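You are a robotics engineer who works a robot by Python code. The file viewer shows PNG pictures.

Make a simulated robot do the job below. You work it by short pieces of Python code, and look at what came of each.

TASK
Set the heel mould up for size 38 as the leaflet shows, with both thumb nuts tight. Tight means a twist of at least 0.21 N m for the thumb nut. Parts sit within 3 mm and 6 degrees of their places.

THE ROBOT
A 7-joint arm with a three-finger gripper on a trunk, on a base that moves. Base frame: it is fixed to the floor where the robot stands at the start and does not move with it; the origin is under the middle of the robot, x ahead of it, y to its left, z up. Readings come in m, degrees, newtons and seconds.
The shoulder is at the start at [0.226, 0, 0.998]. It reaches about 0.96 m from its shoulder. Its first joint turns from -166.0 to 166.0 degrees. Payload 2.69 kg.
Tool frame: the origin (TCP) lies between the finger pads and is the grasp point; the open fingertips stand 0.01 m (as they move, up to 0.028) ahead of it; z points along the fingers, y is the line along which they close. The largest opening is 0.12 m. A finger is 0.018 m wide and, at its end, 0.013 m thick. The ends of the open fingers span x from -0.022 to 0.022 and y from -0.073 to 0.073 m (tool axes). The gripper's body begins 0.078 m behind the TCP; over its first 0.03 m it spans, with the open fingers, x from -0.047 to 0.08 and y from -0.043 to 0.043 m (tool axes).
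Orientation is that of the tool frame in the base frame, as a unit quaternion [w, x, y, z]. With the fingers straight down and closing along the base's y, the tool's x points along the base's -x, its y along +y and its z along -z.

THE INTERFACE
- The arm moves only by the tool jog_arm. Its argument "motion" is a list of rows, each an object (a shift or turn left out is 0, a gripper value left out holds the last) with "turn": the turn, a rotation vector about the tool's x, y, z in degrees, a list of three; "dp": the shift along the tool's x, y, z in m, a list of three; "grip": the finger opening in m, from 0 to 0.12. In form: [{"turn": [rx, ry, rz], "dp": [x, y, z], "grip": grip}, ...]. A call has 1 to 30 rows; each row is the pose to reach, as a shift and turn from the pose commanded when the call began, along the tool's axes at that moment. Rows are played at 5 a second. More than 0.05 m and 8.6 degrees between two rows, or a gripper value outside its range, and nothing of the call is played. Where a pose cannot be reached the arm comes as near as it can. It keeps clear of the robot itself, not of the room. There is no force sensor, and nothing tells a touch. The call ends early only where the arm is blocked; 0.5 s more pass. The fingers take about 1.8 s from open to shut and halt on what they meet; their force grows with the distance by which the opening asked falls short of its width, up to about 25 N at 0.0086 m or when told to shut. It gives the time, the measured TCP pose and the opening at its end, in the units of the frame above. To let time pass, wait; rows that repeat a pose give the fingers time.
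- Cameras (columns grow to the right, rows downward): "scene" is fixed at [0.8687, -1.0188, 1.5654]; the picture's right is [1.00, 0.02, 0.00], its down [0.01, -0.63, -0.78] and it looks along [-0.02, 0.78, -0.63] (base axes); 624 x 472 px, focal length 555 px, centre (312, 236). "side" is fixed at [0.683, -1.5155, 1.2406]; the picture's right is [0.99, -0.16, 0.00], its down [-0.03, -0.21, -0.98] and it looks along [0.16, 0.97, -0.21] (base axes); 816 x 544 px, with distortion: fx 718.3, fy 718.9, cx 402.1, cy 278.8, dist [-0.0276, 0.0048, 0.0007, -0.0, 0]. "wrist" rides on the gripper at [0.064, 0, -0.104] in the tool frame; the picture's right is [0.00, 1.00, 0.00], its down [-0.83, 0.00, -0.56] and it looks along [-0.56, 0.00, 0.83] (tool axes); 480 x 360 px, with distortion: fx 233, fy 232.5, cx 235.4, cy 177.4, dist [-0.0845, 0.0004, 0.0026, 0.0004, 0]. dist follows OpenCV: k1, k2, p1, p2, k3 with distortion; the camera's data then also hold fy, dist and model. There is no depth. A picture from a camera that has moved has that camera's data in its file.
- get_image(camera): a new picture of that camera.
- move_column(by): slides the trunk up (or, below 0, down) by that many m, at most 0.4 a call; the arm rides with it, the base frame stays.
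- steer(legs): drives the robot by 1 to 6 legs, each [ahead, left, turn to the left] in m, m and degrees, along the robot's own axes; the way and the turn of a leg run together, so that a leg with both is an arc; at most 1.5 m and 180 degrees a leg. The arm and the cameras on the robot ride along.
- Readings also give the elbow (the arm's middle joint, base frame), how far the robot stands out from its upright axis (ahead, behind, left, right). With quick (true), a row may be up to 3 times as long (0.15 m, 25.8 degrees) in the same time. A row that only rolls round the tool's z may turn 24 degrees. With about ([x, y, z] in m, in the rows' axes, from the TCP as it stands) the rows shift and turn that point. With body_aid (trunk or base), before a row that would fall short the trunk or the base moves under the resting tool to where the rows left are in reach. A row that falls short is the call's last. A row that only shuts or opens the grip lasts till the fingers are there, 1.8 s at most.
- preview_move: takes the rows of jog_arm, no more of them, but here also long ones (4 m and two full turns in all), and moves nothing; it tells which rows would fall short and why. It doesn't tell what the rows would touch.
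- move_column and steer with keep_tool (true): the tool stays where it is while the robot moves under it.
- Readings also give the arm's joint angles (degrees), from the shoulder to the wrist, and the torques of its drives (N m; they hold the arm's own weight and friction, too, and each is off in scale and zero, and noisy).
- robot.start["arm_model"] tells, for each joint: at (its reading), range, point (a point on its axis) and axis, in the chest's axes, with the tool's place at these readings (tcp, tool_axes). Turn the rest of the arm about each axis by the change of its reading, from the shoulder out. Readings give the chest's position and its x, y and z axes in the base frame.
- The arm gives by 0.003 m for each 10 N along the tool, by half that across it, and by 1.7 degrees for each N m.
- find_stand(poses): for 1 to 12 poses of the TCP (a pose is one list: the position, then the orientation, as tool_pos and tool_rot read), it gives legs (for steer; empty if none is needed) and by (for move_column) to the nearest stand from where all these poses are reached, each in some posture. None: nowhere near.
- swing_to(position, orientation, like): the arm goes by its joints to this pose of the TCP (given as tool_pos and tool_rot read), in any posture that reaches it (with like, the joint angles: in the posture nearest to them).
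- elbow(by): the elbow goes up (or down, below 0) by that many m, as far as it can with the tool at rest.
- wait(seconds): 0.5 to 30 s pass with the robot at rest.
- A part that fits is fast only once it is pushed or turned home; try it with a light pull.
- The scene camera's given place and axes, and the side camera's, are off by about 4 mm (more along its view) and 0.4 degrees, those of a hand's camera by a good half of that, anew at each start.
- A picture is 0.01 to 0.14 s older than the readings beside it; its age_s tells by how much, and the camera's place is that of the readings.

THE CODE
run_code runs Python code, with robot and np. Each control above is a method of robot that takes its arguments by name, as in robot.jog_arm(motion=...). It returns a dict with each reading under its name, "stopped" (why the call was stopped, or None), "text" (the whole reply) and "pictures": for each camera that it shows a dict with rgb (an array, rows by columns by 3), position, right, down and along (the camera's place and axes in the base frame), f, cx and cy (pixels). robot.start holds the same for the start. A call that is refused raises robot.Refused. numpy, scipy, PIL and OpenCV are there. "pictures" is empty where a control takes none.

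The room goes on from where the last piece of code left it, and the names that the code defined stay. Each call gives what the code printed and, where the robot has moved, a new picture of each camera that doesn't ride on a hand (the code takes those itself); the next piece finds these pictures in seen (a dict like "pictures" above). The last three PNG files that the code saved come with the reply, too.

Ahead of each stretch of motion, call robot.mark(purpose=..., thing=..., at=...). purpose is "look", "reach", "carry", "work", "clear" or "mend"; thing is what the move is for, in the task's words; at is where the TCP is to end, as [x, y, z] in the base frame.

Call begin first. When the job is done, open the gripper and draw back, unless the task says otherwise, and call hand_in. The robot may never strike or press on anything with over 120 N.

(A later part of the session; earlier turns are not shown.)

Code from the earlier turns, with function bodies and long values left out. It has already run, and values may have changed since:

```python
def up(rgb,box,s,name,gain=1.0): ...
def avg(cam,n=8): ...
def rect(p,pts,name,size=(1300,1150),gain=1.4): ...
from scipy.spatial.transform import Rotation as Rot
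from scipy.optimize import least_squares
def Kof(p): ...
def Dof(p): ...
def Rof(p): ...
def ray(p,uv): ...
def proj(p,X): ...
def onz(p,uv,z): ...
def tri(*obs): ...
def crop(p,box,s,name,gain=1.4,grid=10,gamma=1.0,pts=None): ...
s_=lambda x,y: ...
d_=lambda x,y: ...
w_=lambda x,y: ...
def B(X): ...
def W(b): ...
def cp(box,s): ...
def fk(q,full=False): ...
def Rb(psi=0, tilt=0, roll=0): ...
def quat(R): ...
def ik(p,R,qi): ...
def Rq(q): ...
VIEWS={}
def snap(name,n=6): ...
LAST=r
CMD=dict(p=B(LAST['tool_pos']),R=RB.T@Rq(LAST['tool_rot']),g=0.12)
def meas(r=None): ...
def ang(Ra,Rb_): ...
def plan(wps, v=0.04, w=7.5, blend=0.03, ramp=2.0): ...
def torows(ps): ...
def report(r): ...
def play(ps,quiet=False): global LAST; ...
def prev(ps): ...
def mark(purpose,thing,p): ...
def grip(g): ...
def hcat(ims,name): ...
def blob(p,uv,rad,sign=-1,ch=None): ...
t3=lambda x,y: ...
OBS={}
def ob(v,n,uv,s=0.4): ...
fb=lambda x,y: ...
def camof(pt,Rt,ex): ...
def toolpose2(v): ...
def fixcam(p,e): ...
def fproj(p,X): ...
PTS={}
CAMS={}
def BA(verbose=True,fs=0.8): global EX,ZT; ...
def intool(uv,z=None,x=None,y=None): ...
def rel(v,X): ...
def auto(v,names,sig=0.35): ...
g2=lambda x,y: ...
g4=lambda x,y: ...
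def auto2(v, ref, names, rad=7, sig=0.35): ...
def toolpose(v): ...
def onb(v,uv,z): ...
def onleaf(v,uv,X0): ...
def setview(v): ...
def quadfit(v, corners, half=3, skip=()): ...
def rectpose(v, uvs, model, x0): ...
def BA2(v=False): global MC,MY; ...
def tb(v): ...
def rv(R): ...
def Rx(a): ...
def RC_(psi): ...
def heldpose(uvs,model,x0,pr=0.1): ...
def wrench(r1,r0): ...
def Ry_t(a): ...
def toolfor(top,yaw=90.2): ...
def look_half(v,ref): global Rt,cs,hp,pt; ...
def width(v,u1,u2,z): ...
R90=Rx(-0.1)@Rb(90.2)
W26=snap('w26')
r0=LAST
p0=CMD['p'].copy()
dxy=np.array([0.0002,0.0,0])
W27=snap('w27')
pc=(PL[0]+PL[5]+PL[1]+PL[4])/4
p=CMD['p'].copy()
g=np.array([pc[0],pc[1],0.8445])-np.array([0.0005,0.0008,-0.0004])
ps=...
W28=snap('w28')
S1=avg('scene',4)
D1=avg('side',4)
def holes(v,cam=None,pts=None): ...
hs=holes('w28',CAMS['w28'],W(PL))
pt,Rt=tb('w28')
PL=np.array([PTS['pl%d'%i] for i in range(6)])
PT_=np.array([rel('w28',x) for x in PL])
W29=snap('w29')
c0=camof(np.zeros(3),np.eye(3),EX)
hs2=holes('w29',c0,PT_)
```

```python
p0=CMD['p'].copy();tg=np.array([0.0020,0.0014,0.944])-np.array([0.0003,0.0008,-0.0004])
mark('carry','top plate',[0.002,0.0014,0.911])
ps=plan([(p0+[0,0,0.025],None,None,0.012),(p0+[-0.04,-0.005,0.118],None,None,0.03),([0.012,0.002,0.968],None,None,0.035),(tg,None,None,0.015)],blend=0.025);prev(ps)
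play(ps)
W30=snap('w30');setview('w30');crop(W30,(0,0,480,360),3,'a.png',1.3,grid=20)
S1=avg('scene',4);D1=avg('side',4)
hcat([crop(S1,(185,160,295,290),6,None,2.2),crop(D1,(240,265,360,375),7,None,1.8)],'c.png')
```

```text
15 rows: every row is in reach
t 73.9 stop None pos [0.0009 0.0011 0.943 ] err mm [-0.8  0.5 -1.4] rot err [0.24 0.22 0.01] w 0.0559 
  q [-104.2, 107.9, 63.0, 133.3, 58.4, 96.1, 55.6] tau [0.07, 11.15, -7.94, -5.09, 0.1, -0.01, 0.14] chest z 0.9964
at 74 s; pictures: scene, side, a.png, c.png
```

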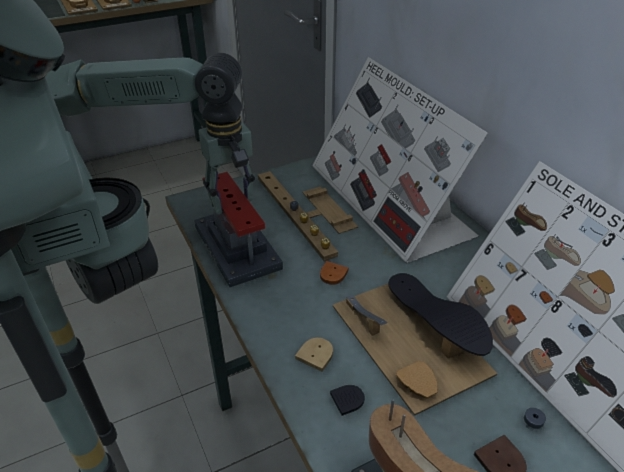

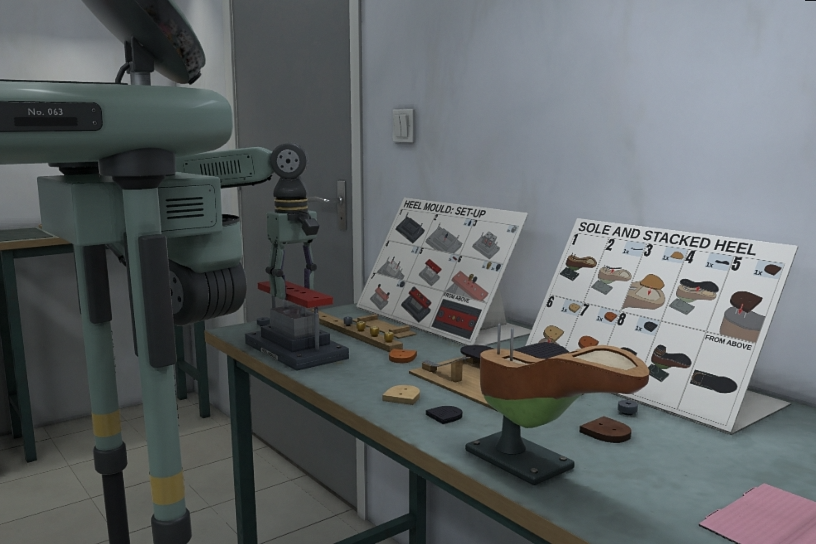

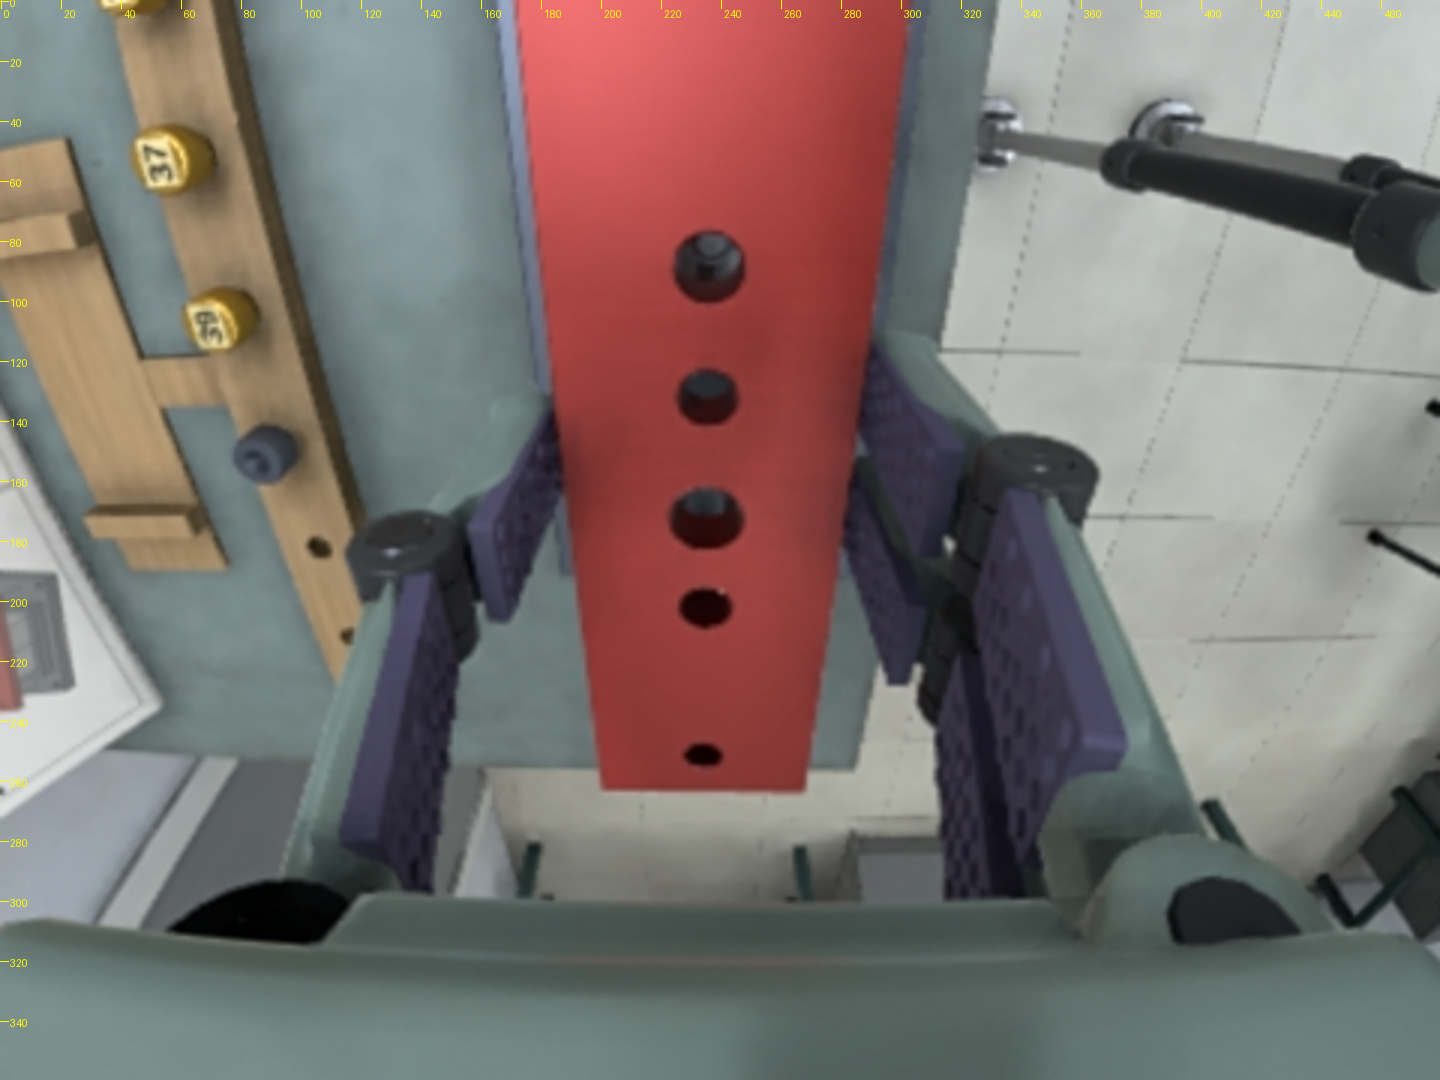

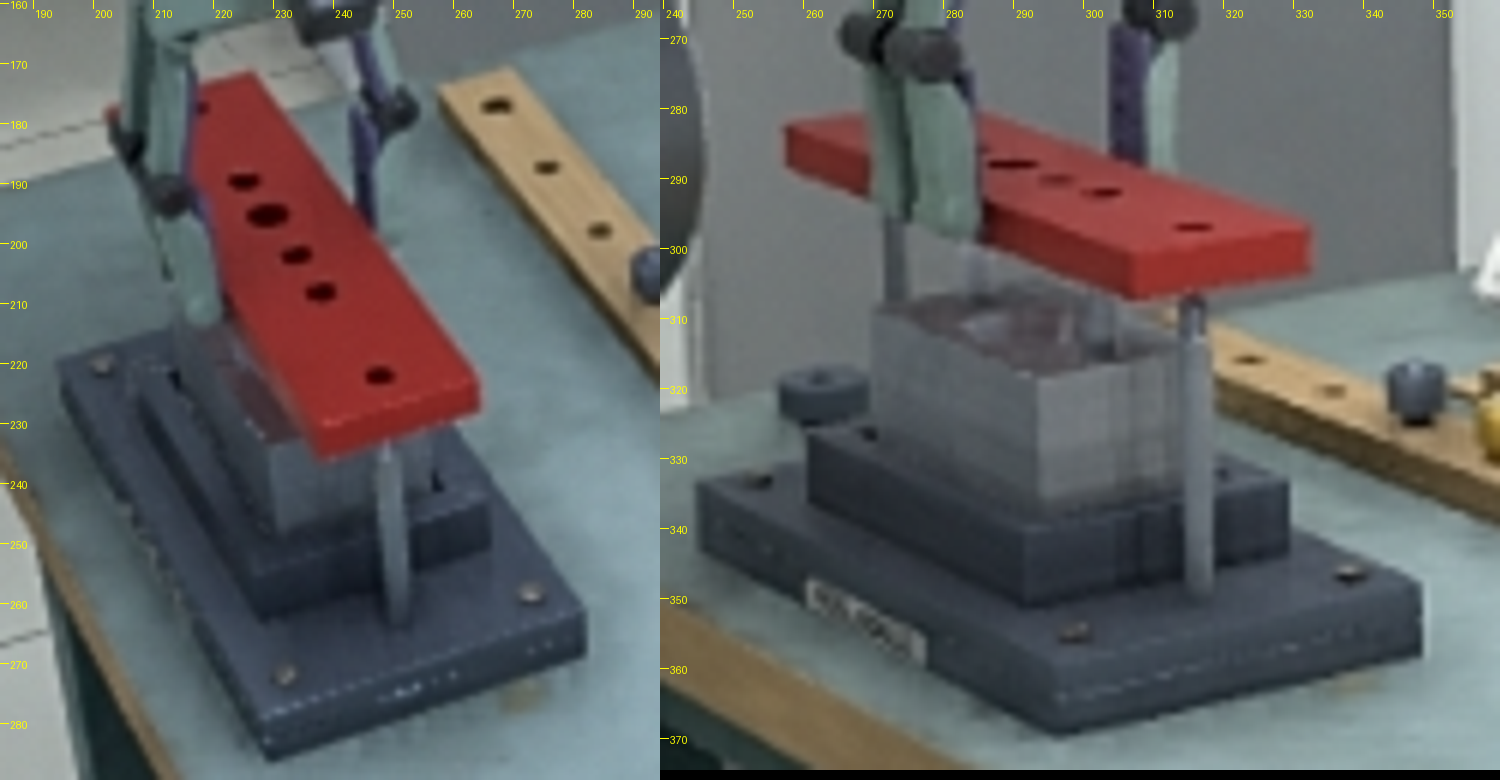

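```python
for v,lst in dict(w22=dict(b1=t3(254,424),b2=t3(205,282),rh2=t3(348,609),rh0=t3(402,754)),w26=dict(b1=t3(183,205),rh2=t3(298,464),rh1=t3(333,568),rh0=t3(364,654)),w27=dict(b1=t3(114,229),rh2=t3(257,509),rh1=t3(300,617),rh0=t3(338,706)),w25=dict(rh2=t3(713,155),rh0=t3(707,584)),w20=dict(rh0=t3(707,649)),w15=dict(b1=t3(197,233),b2=t3(151,60)),w28=dict(b1=t3(1183,333)),w30=dict(rh2=t3(318,547))).items():
    for n,u in lst.items():
        if n[:2]=='rh': u=blob(VIEWS[v],u,{'w25':13,'w20':9,'w27':7}.get(v,6),-1,0)
        ob(v,n,u,.35 if n[:2]=='rh' else .6)
BA2();print({n:PTS[n] for n in ['b1','b2','rh0','rh1','rh2']})
auto2('w30','w22',['b1','b2','dark'],rad=8)
BA2();pt,Rt=tb('w30');print(pt,rv(Rt),'off',pt-CMD['p'])
c0=camof(np.zeros(3),np.eye(3),EX);hs3=holes('w30',c0,PT_);print(hs3-hs2)
PM=np.array([[-.0862,0,0],[-.0361,0,0],[-.013,0,0],[.013,0,0],[.0361,0,0]])
def platepose(hs):
    f=lambda x:np.r_[(fproj(c0,PM@Rot.from_rotvec([0,x[3],x[4]]).as_matrix().T+x[:3])-hs).ravel()/.3,(x[2]-.0178)/.0007,x[3]/.01]
    s=least_squares(f,[0,0,.018,0,0],x_scale=.001);print('plate in tool',s.x[:3],np.degrees(s.x[3:]),np.round(s.fun[:-2]*.3,1));return s.x
platepose(hs);platepose(hs2);x=platepose(hs3)
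Rp=Rot.from_rotvec([0,x[3],x[4]]).as_matrix()
for n,q in [('stL',-.0862),('dowL',-.0361),('dowR',.0361),('stR',.0862)]: print(n,pt+Rt@(x[:3]+Rp@[q,0,.012]),PTS.get(n))
print('dowel R seen',onb('w30',t3(709,245),0.901),'earlier',onb('w26',t3(721,20),0.901))
CAMS['S1']=CAMS['S'];print('scene hole R',onb('S',blob(S1,(247.8,222),3.5,-1,0),0.926),'stud top',onb('S',OBS[('S','stR')][0],0.9066))
crop(W30,(215,68,258,110),18,'a.png',2.5,grid=5)
```

```text
EX mm [-2.2285  0.0925  3.7249] deg [ 0.1914 -0.0748 -0.4232] sd [0.2309 0.1896 0.8262] [0.0532 0.0575 0.0606] tips [0.0092 0.0279 0.0002] rms 0.5304925633376747
mould centre [0.0018 0.0023 0.8237] yaw 0.23
{'b1': array([0.1612, 0.0032, 0.8317]), 'b2': array([ 0.1618, -0.0466,  0.8312]), 'rh0': array([0.1612, 0.2021, 0.8142]), 'rh1': array([0.162 , 0.1531, 0.8132]), 'rh2': array([0.1615, 0.1027, 0.8137])}
  b1 [ 69. 109.] [ 0.75 -0.25] 0.9 
  b2 [52. 54.] [0.75 0.  ] 0.95 
  dark [ 84. 153.] [ 1.   -0.25] 0.92 
EX mm [-2.2207  0.1009  3.7173] deg [ 0.1941 -0.0746 -0.4212] sd [0.2308 0.1895 0.8258] [0.0531 0.0574 0.0605] tips [0.0092 0.0279 0.0002] rms 0.5303285377401719
mould centre [0.0018 0.0023 0.8237] yaw 0.23
[0.0019 0.001  0.9434] [ 0.15  0.01 90.17] off [ 0.0002  0.0004 -0.001 ]
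[[ 0.0362  0.1022]
 [ 0.0175 -0.1695]
 [ 0.0003  0.0339]
 [-0.053   0.1061]
 [-0.2546  0.601 ]]
plate in tool [-0.0012  0.0002  0.0173] [-0.135   0.0889] [-0.1  0.   0.2 -0.   0.  -0.1  0.  -0.1 -0.1  0.1]
plate in tool [-0.0007  0.0001  0.0174] [-0.0275  0.261 ] [-0.   0.1  0.  -0.3  0.   0.  -0.   0.1  0.   0. ]
plate in tool [-0.001   0.      0.0179] [-0.1525  0.1891] [ 0.   0.  -0.  -0.1 -0.   0.  -0.1  0.2  0.1 -0.1]
stL [0.0019 0.0883 0.9138] [0.0016 0.0885 0.9067]
dowL [0.0019 0.0382 0.9136] None
dowR [ 0.0018 -0.034   0.9133] None
stR [ 0.0018 -0.0841  0.9131] [ 0.0021 -0.0836  0.9071]
dowel R seen [ 0.0019 -0.0329  0.901 ] earlier [ 0.0016 -0.0343  0.901 ]
scene hole R [ 0.0025 -0.0842  0.926 ] stud top [ 0.0025 -0.0825  0.9066]
at 74 s; pictures: a.png
```

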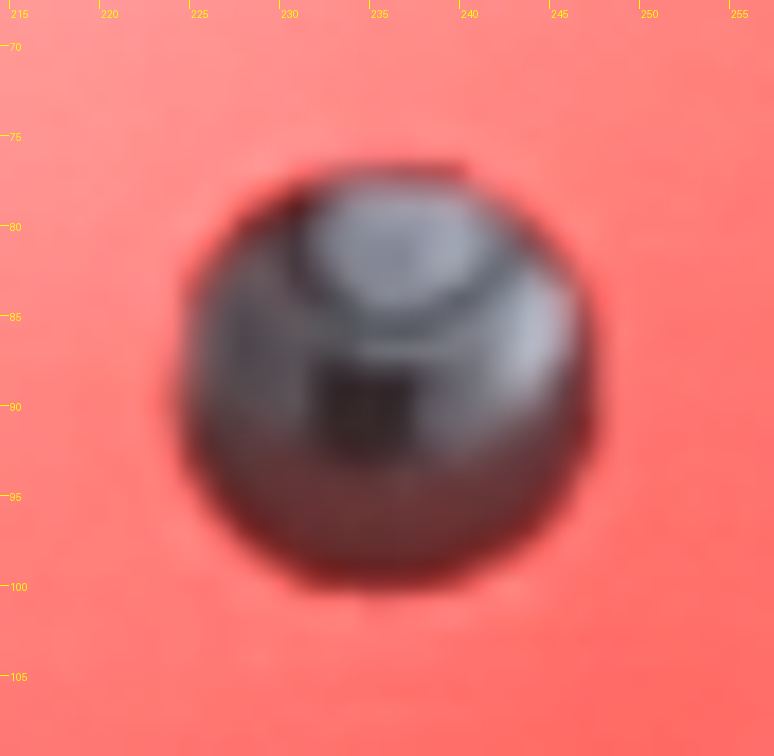

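```python
r0=LAST;p0=CMD['p'].copy();Rg=Rot.from_euler('z',0.17,degrees=True).as_matrix()@CMD['R'];dxy=np.array([0,0.0001,0])
play(plan([(p0+dxy+[0,0,-0.004],Rg,None,0.004),(p0+dxy+[0,0,-0.018],None,None,0.004)],ramp=1,blend=0.001))
F,M=wrench(LAST,r0);print(F,M);ez=meas()[0][2]-CMD['p'][2]
W31=snap('w31');hs4=holes('w31',c0,PT_);print(hs4-hs3)
if F[2]<5 and ez<0.0012:
    play(plan([(p0+dxy+[0,0,-0.0335],None,None,0.005)],ramp=1));print(wrench(LAST,r0))
    W32=snap('w32');setview('w32');crop(W32,(0,0,480,360),3,'a.png',1.3,grid=20)
else: crop(W31,(0,0,480,360),3,'a.png',1.3,grid=20)
S1=avg('scene',4);D1=avg('side',4)
hcat([crop(S1,(185,160,295,290),6,None,2.2),crop(D1,(240,265,360,375),7,None,1.8)],'c.png')
```

```text
t 75.4 stop None pos [0.003  0.0015 0.9247] err mm [ 1.3  0.8 -1.7] rot err [ 0.14  0.16 -0.16] w 0.0559 
  q [-104.1, 106.8, 65.3, 134.7, 60.7, 94.7, 55.1] tau [0.62, 11.23, -7.57, -4.63, 0.12, -0.08, 0.12] chest z 0.9964
[-1.2846  1.4104  1.6392] [-0.307  -0.2349 -0.0193]
[[-0.8105  0.8973]
 [ 0.0248  0.6392]
 [-0.0098 -0.0582]
 [-0.0178 -0.0069]
 [-0.2351  0.7555]]
t 76.7 stop None pos [0.0015 0.0013 0.9124] err mm [-0.2  0.6  1.5] rot err [ 0.06 -0.16 -0.16] w 0.0559 
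  q [-104.2, 105.8, 67.1, 136.0, 62.7, 93.6, 54.9] tau [0.22, 10.71, -6.24, -3.3, 0.21, -0.27, 0.04] chest z 0.9966
(array([1.0693, 1.9159, 7.8775]), array([-0.3901,  0.5249, -0.1012]))
at 77 s; pictures: scene, side, a.png, c.png
```

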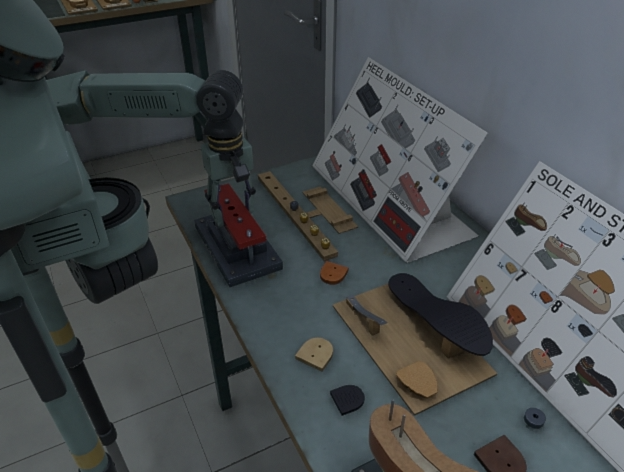

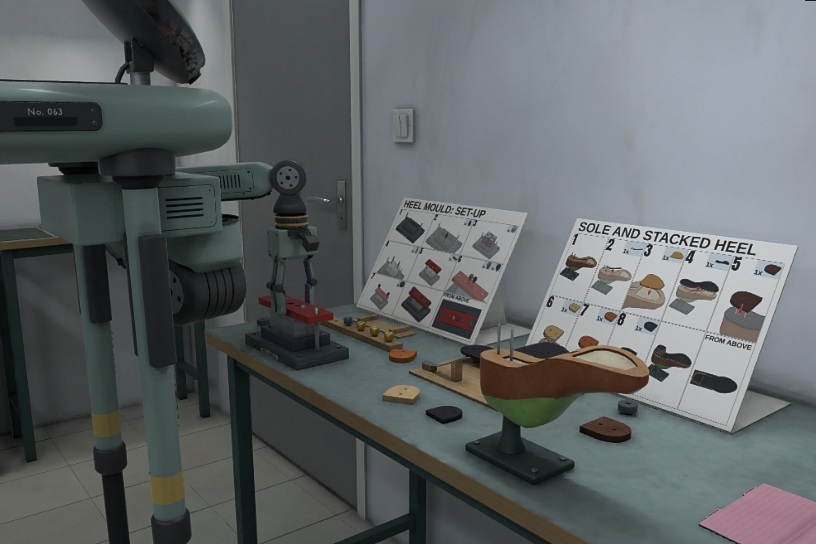

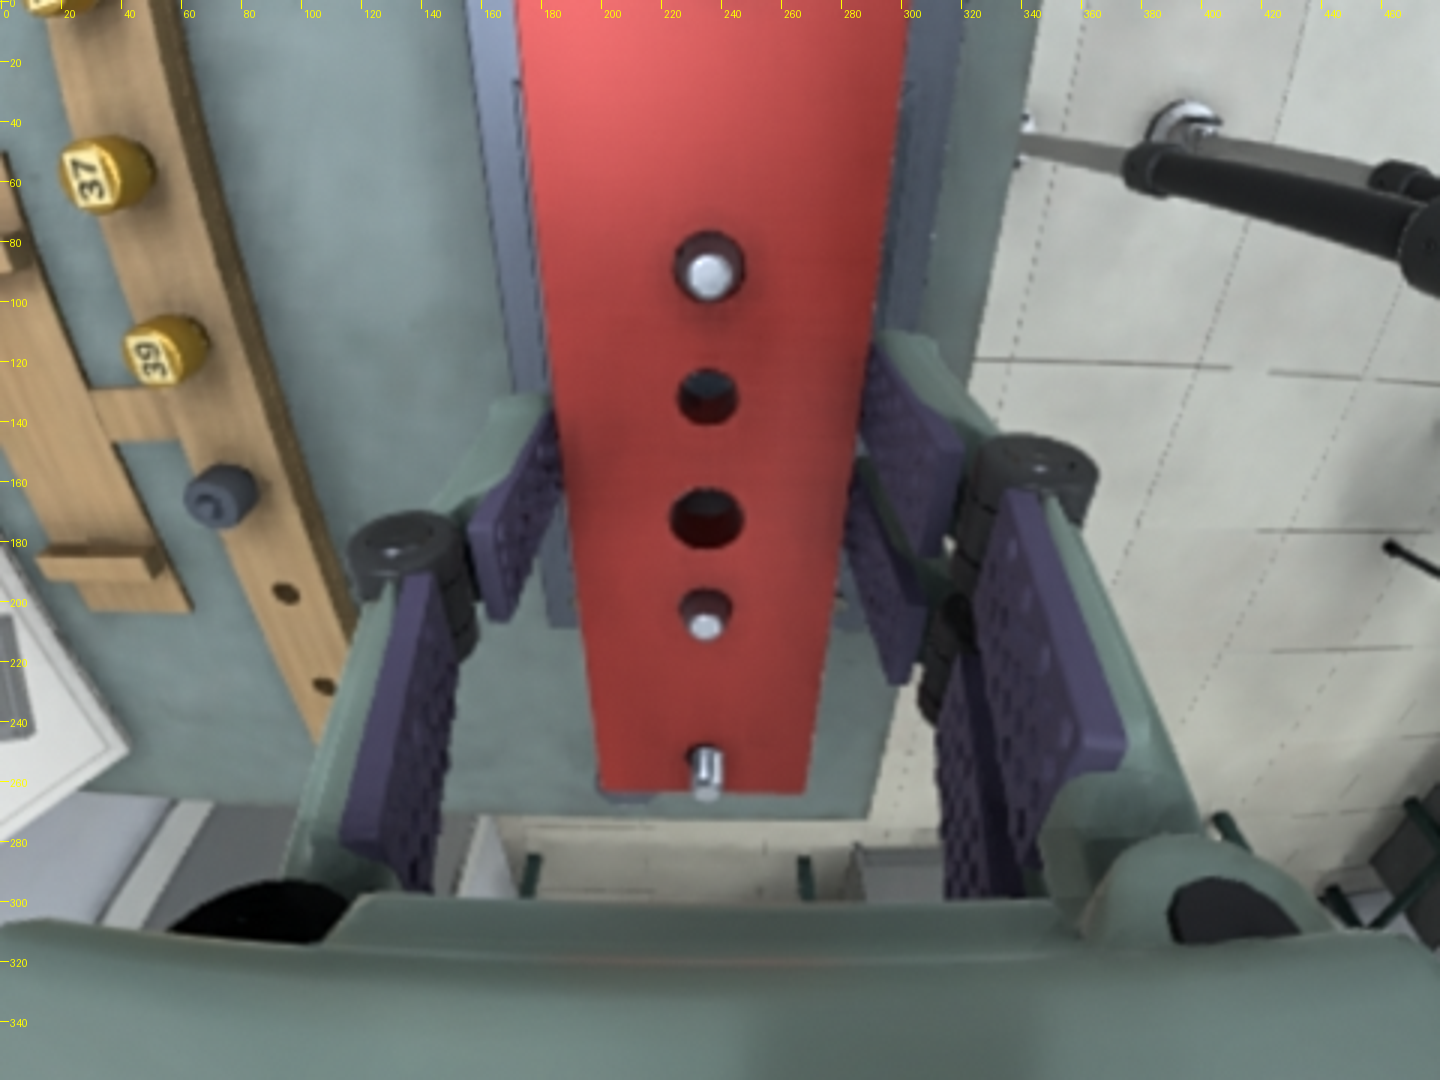

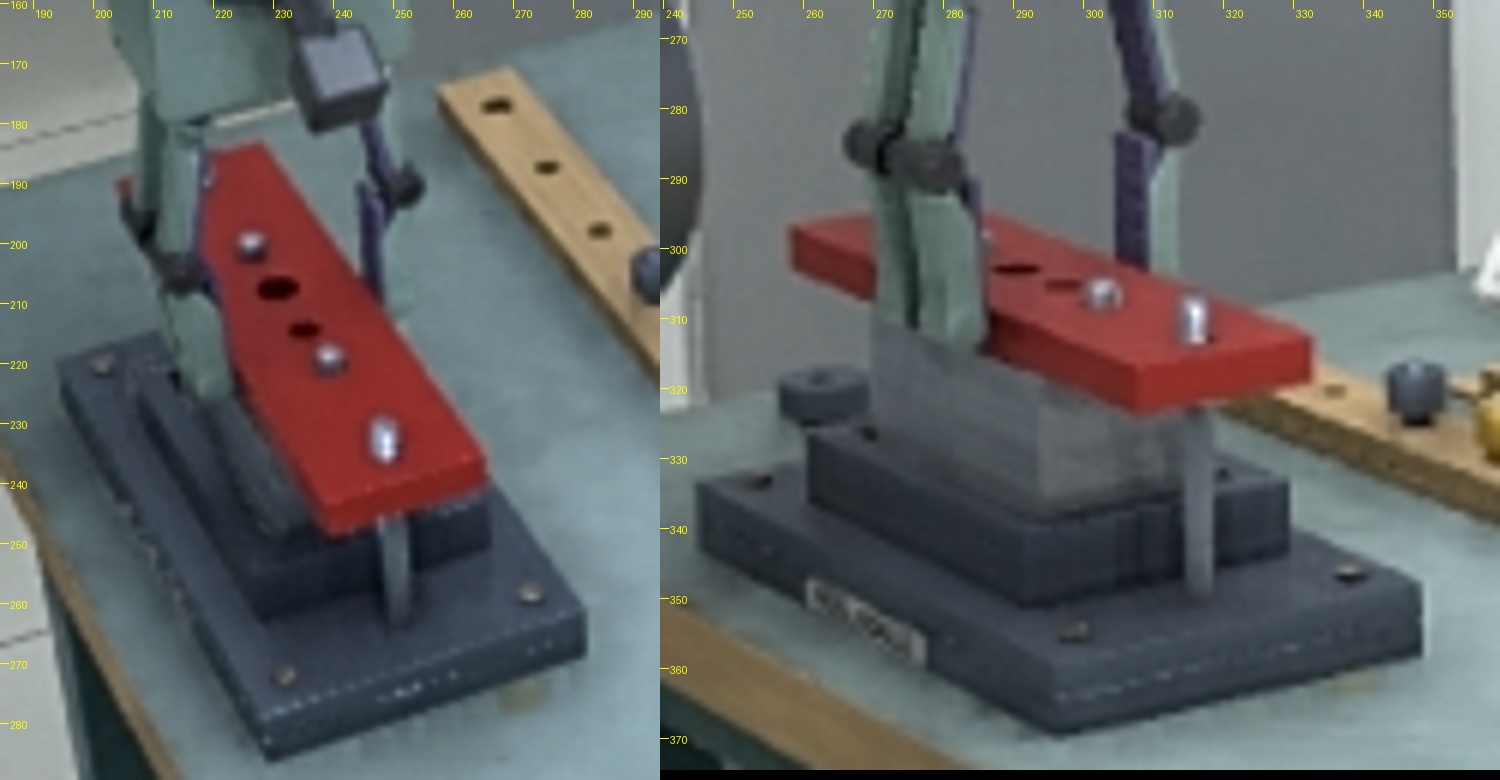

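```python
auto2('w32','w30',['b1','b2','dark','rh2'],rad=8);BA2();pt,Rt=tb('w32');print(pt,rv(Rt),'off',pt-CMD['p'])
x=platepose(holes('w32',c0,PT_)*[[0],[0],[1],[1],[0]]+hs3*[[1],[1],[0],[0],[1]])
for n,q in [('brass',-.013),('dark',.013)]: print(n,pt+Rt@(x[:3]+[q,0,0]))
p=CMD['p'].copy();mark('clear','top plate',[p[0],p[1],0.95])
play([(p+[0,0,0.0015],CMD['R'],0.067)],quiet=True)
tg=np.array([0.1614+0.0005,-0.0975,0.872])-np.array([0.0006,0.0003,-0.0003])
ps=plan([([p[0],p[1],0.957],None,None,0.025),([tg[0]-0.015,tg[1]+0.008,0.94],R90,0.036,0.045),(tg,None,0.032,0.025)],blend=0.025);prev(ps)
mark('reach','size plug 38',[0.162,-0.0975,0.849])
play(ps)
W33=snap('w33');setview('w33');crop(W33,(0,0,480,360),3,'a.png',1.2,grid=20);crop(W33,(205,105,270,165),14,'b.png',1.2,grid=5)
S1=avg('scene',4);D1=avg('side',4)
hcat([crop(S1,(185,160,295,290),6,None,2.2),crop(D1,(240,285,410,375),6,None,1.8)],'c.png')
```

```text
b1 [ 50. 119.] [0.25 0.25] 0.94 
  b2 [29. 59.] [0.25 0.5 ] 0.96 
  dark [ 69. 167.] [0.5  0.25] 0.97 
  rh2 [ 95. 197.] [0.25 0.  ] 0.99 
EX mm [-2.2126  0.1099  3.7138] deg [ 0.1955 -0.0742 -0.4176] sd [0.2305 0.189  0.8252] [0.0529 0.0573 0.0601] tips [0.0092 0.028  0.0002] rms 0.5265413714457289
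mould centre [0.0018 0.0023 0.8237] yaw 0.23
[0.0021 0.0014 0.9129] [-0.16 -0.13 90.1 ] off [0.0004 0.0007 0.002 ]
plate in tool [-0.001   0.      0.0179] [-0.1636  0.1899] [ 0.   0.   0.  -0.1 -0.   0.1 -0.1  0.2  0.1 -0.2]
brass [0.0021 0.0154 0.895 ]
dark [ 0.0021 -0.0106  0.895 ]
10 rows: every row is in reach
t 80.0 stop None pos [ 0.1622 -0.0966  0.8701] err mm [ 0.9  1.2 -2.2] rot err [-0.16 -0.02  0.01] w 0.0324 
  q [-69.1, 107.2, 83.1, 118.0, 71.5, 87.7, 41.1] tau [0.06, 14.08, -8.74, -2.32, 0.08, 0.0, 0.14] chest z 0.9968
at 80 s; pictures: scene, side, a.png, b.png, c.png
```

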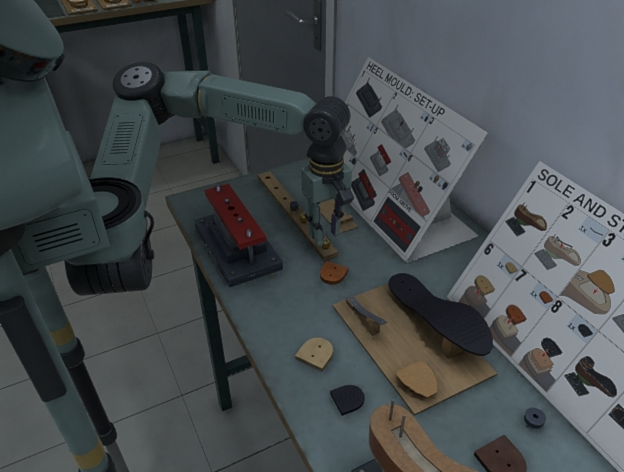

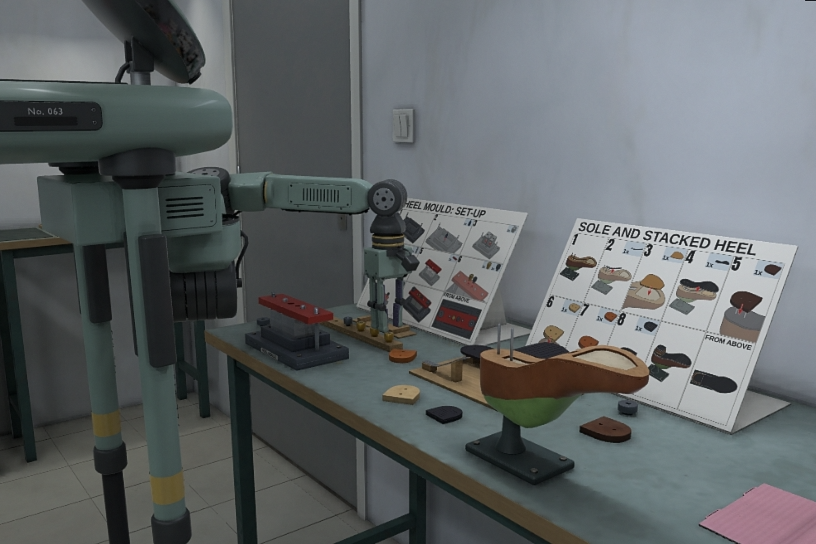

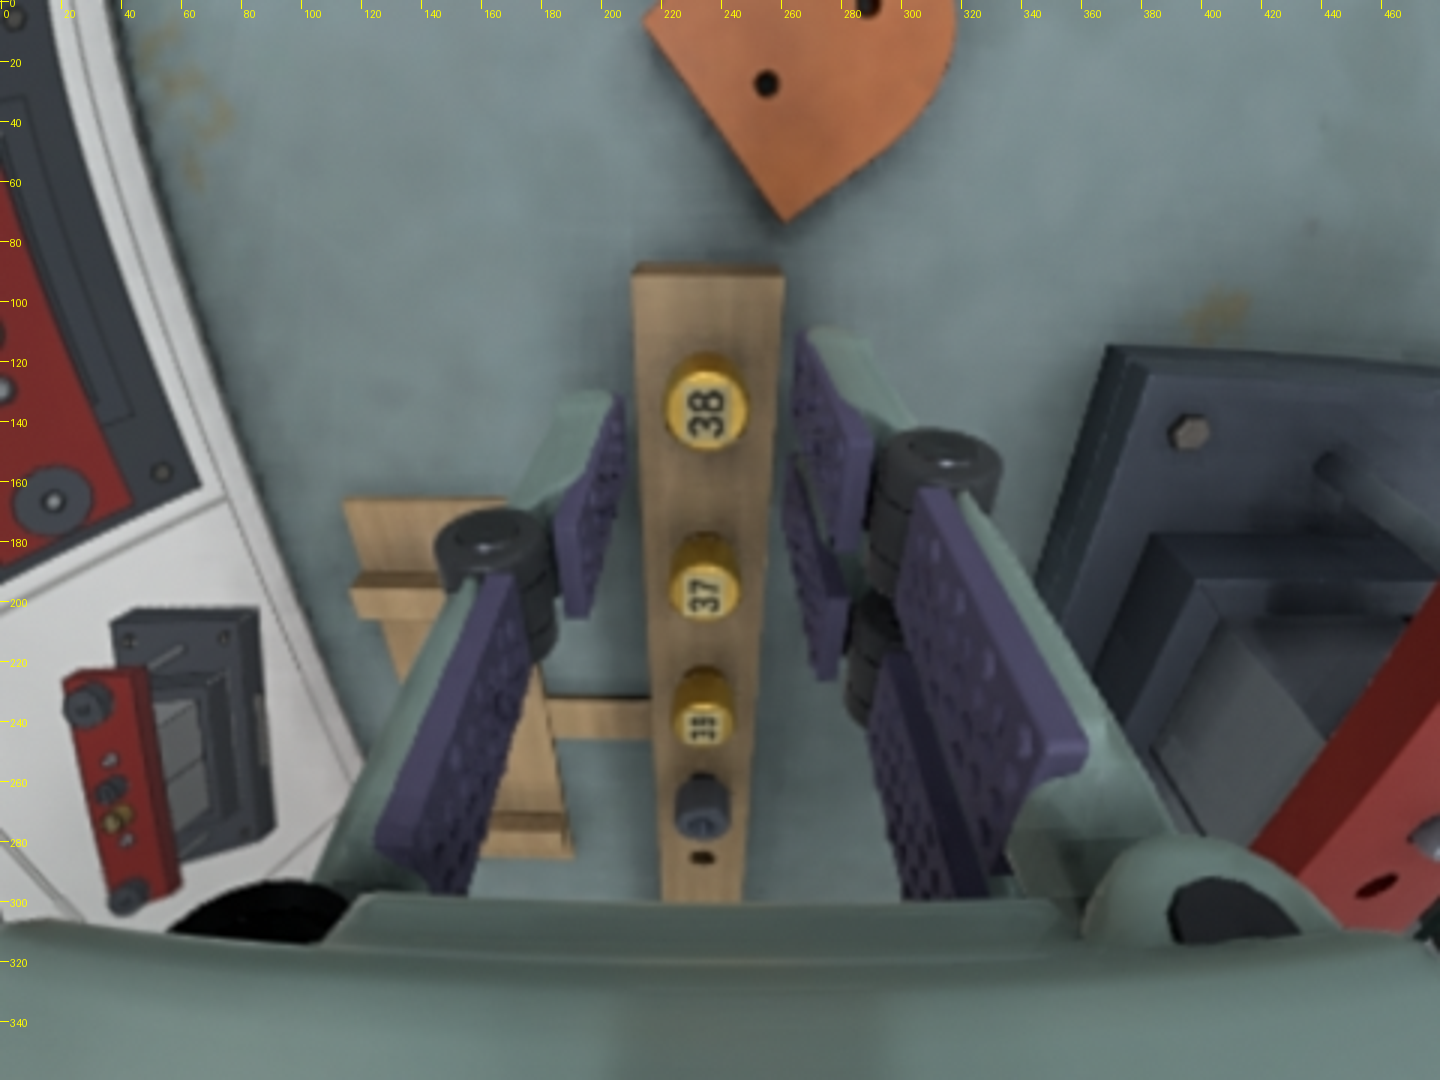

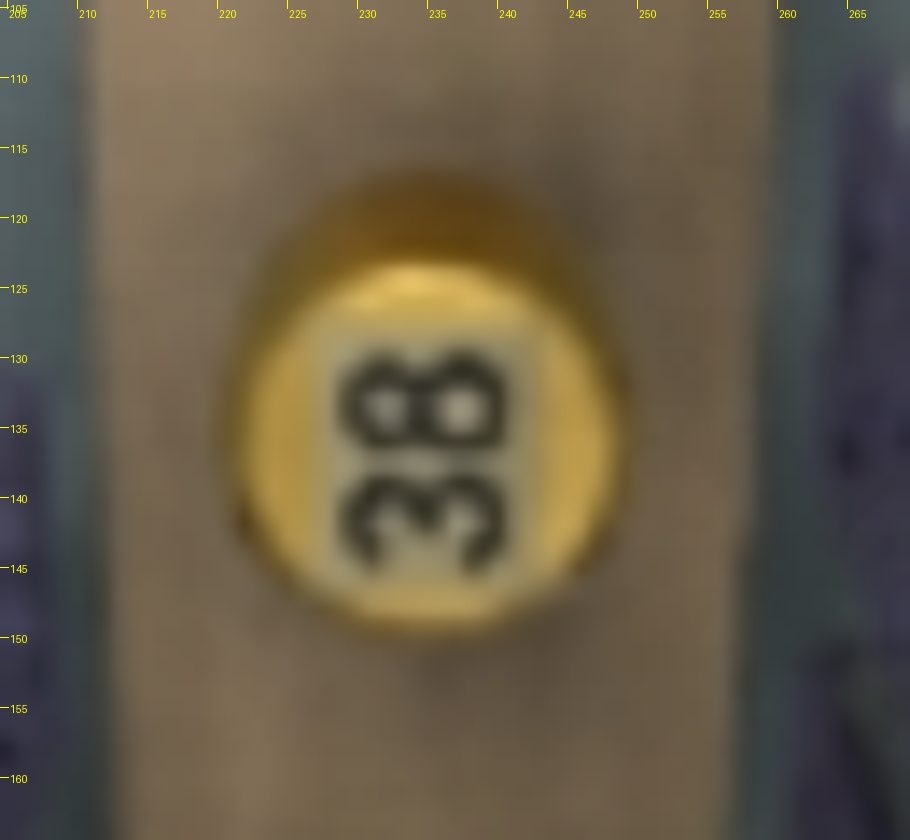

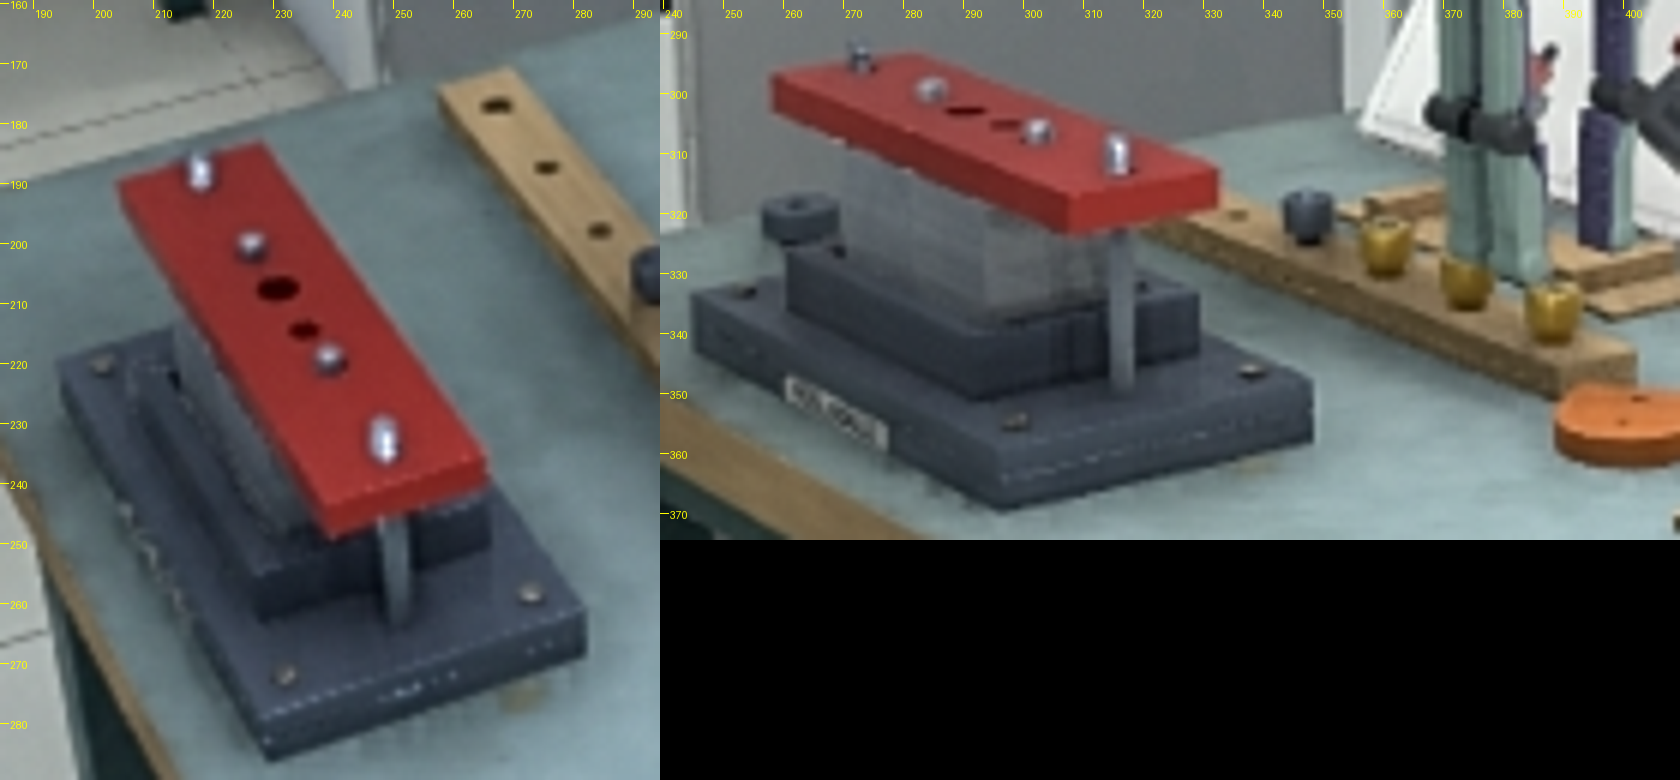

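```python
k=cp((205,105),14)
for n,u in [('b3',k(424,450)),('b2',t3(705,596)),('b1',t3(703,727)),('dark',t3(703,824)),('or2',blob(W33,t3(766,83),6.5,-1,0)),('scBR',blob(W33,t3(1191,432),8,1,0)),('rh2',t3(702,857))]: ob('w33',n,u,.4)
BA2();pt,Rt=tb('w33');print(pt,rv(Rt),'off',pt-CMD['p'],PTS['b3'])
b3=onb('w33',k(424,450),PTS['b3'][2]);print(b3,width('w33',k(222,440),k(630,440),0.830))
off=pt-CMD['p'];g=np.array([b3[0]+0.0004,b3[1],0.8490])-off
ps=plan([(g,None,0.028)],v=0.012);play(ps+[(g,ps[-1][1],0.0)])
W34=snap('w34');setview('w34');crop(W34,(200,105,275,180),12,'b.png',1.2,grid=5)
auto2('w34','w33',['b2','b1','dark','or2','scBR'],rad=8);BA2();pt,Rt=tb('w34');print(pt,rv(Rt),'off',pt-CMD['p'])
```

```text
EX mm [-2.2361  0.1292  3.7699] deg [ 0.2119 -0.0751 -0.4339] sd [0.2288 0.1864 0.8227] [0.0517 0.0564 0.0581] tips [0.0092 0.028  0.0002] rms 0.5368791473889005
mould centre [0.0018 0.0023 0.8238] yaw 0.21
[ 0.1617 -0.0972  0.8703] [-0.27  0.08 90.23] off [ 0.0004  0.0006 -0.002 ] [ 0.1619 -0.0972  0.8309]
[ 0.1621 -0.0972  0.8309] 19.0
t 81.8 stop None pos [ 0.1625 -0.0962  0.8494] err mm [ 0.4  1.6 -1.6] rot err [-0.16 -0.02  0.01] w 0.0187 
  q [-68.8, 105.9, 85.4, 118.6, 73.7, 86.2, 40.8] tau [0.4, 14.16, -8.78, -2.5, 0.17, -0.03, 0.11] chest z 0.9968
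  b2 [236. 216.] [0.25 0.  ] 0.95 
  b1 [235. 261.] [-0.25 -0.5 ] 0.88 
  dark [235. 293.] [0.25 0.  ] 0.98 
  or2 [260.  26.] [0.  0.5] 0.99 
  scBR [415. 157.] [0.75 0.  ] 0.98 
EX mm [-2.2487  0.1332  3.7996] deg [ 0.2156 -0.0746 -0.4316] sd [0.2272 0.1853 0.8217] [0.0508 0.0557 0.0562] tips [0.0092 0.028  0.0002] rms 0.536463836325747
mould centre [0.0017 0.0023 0.8239] yaw 0.19
[ 0.1628 -0.0968  0.8499] [-0.28  0.14 90.18] off [ 0.0007  0.001  -0.001 ]
at 82 s; pictures: scene, side, b.png
```

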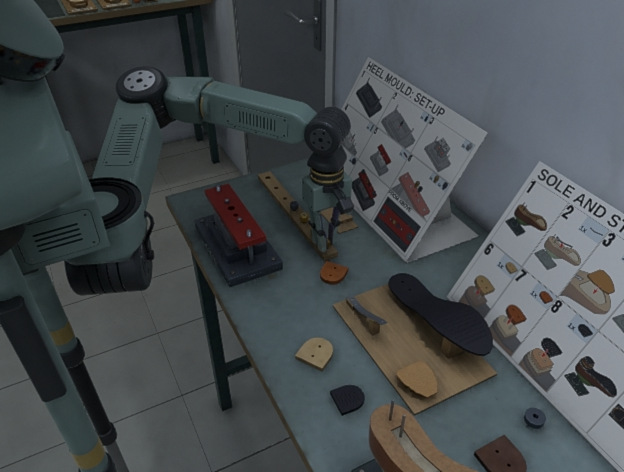

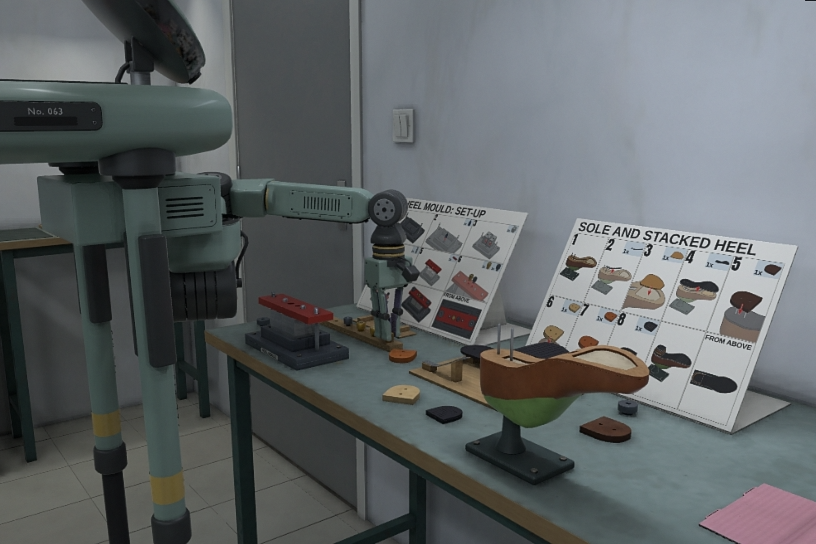

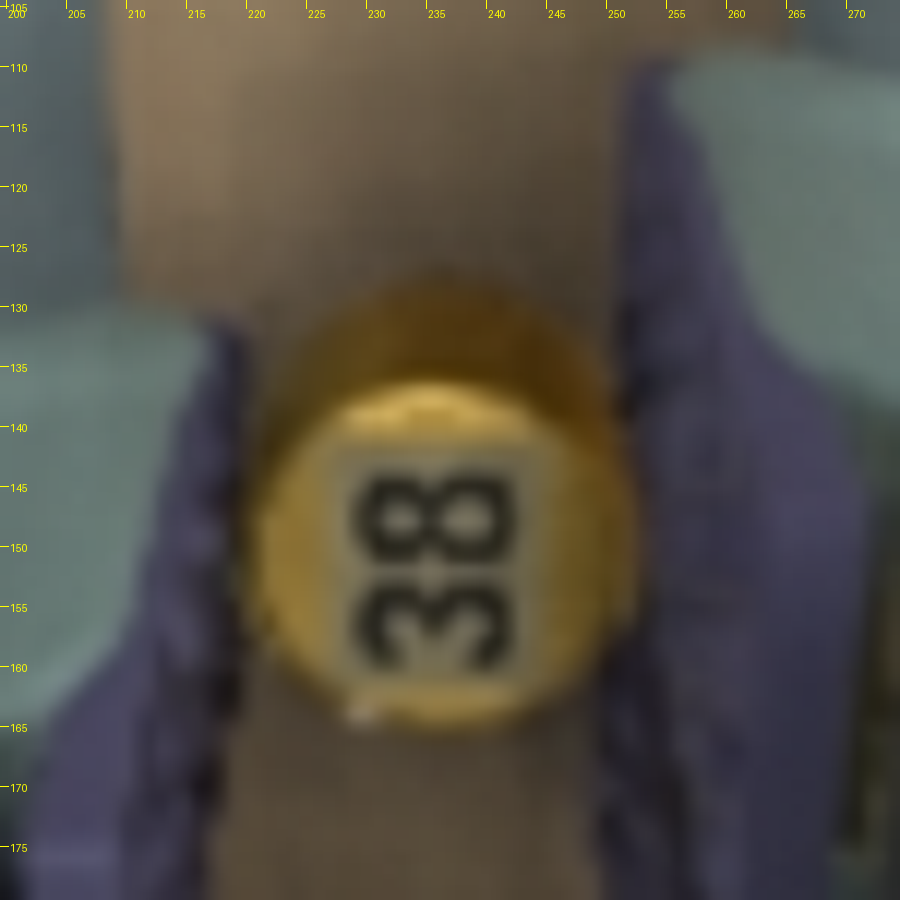

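```python
k=cp((200,105),12);print(intool(k(438,556),z=0.0188))
p0=CMD['p'].copy();tg=np.array([0.0021+0.0005,0.0154,0.956])-np.array([0.0003,0.0006,-0.0005])
mark('carry','size plug 38',[0.0026,0.0154,0.927])
ps=plan([(p0+[0,0,0.028],None,None,0.016),(p0+[-0.025,0.018,0.115],None,None,0.035),([0.012,0.008,0.976],None,None,0.04),(tg,None,None,0.02)],blend=0.025)
play(ps)
W35=snap('w35');setview('w35');crop(W35,(0,0,480,360),3,'a.png',1.2,grid=20);crop(W35,(200,95,275,175),12,'b.png',1.3,grid=5)
auto2('w35','w30',['b1','b2','dark','rh2'],rad=8);BA2();pt,Rt=tb('w35');print(pt,rv(Rt),'off',pt-CMD['p'])
S1=avg('scene',4);D1=avg('side',4)
hcat([crop(S1,(210,170,260,230),12,None,2.2),crop(D1,(265,265,320,320),12,None,1.8)],'c.png')
```

```text
[0.0002 0.0005 0.0188]
t 84.7 stop None pos [0.0022 0.0143 0.9545] err mm [-0.1 -0.5 -2. ] rot err [ 0.16 -0.1   0.01] w 0.0182 
  q [-103.8, 105.5, 61.3, 131.0, 59.2, 100.0, 56.9] tau [0.72, 12.21, -6.7, -4.4, 0.16, -0.02, 0.07] chest z 0.9967
  b1 [73. 91.] [0.25 0.  ] 0.95 
  b2 [57. 37.] [0.25 0.25] 0.96 
  dark [ 87. 137.] [0.25 0.  ] 0.97 
  rh2 [108. 168.] [ 0.   -0.25] 0.99 
EX mm [-2.2486  0.1374  3.7966] deg [ 0.217  -0.0734 -0.4312] sd [0.2271 0.1846 0.8214] [0.0504 0.0556 0.0559] tips [0.0092 0.028  0.0002] rms 0.5328654249531265
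mould centre [0.0017 0.0023 0.8238] yaw 0.19
[0.0024 0.0145 0.9548] [-0.03 -0.07 90.23] off [ 0.0001 -0.0003 -0.0017]
at 85 s; pictures: scene, side, a.png, b.png, c.png
```

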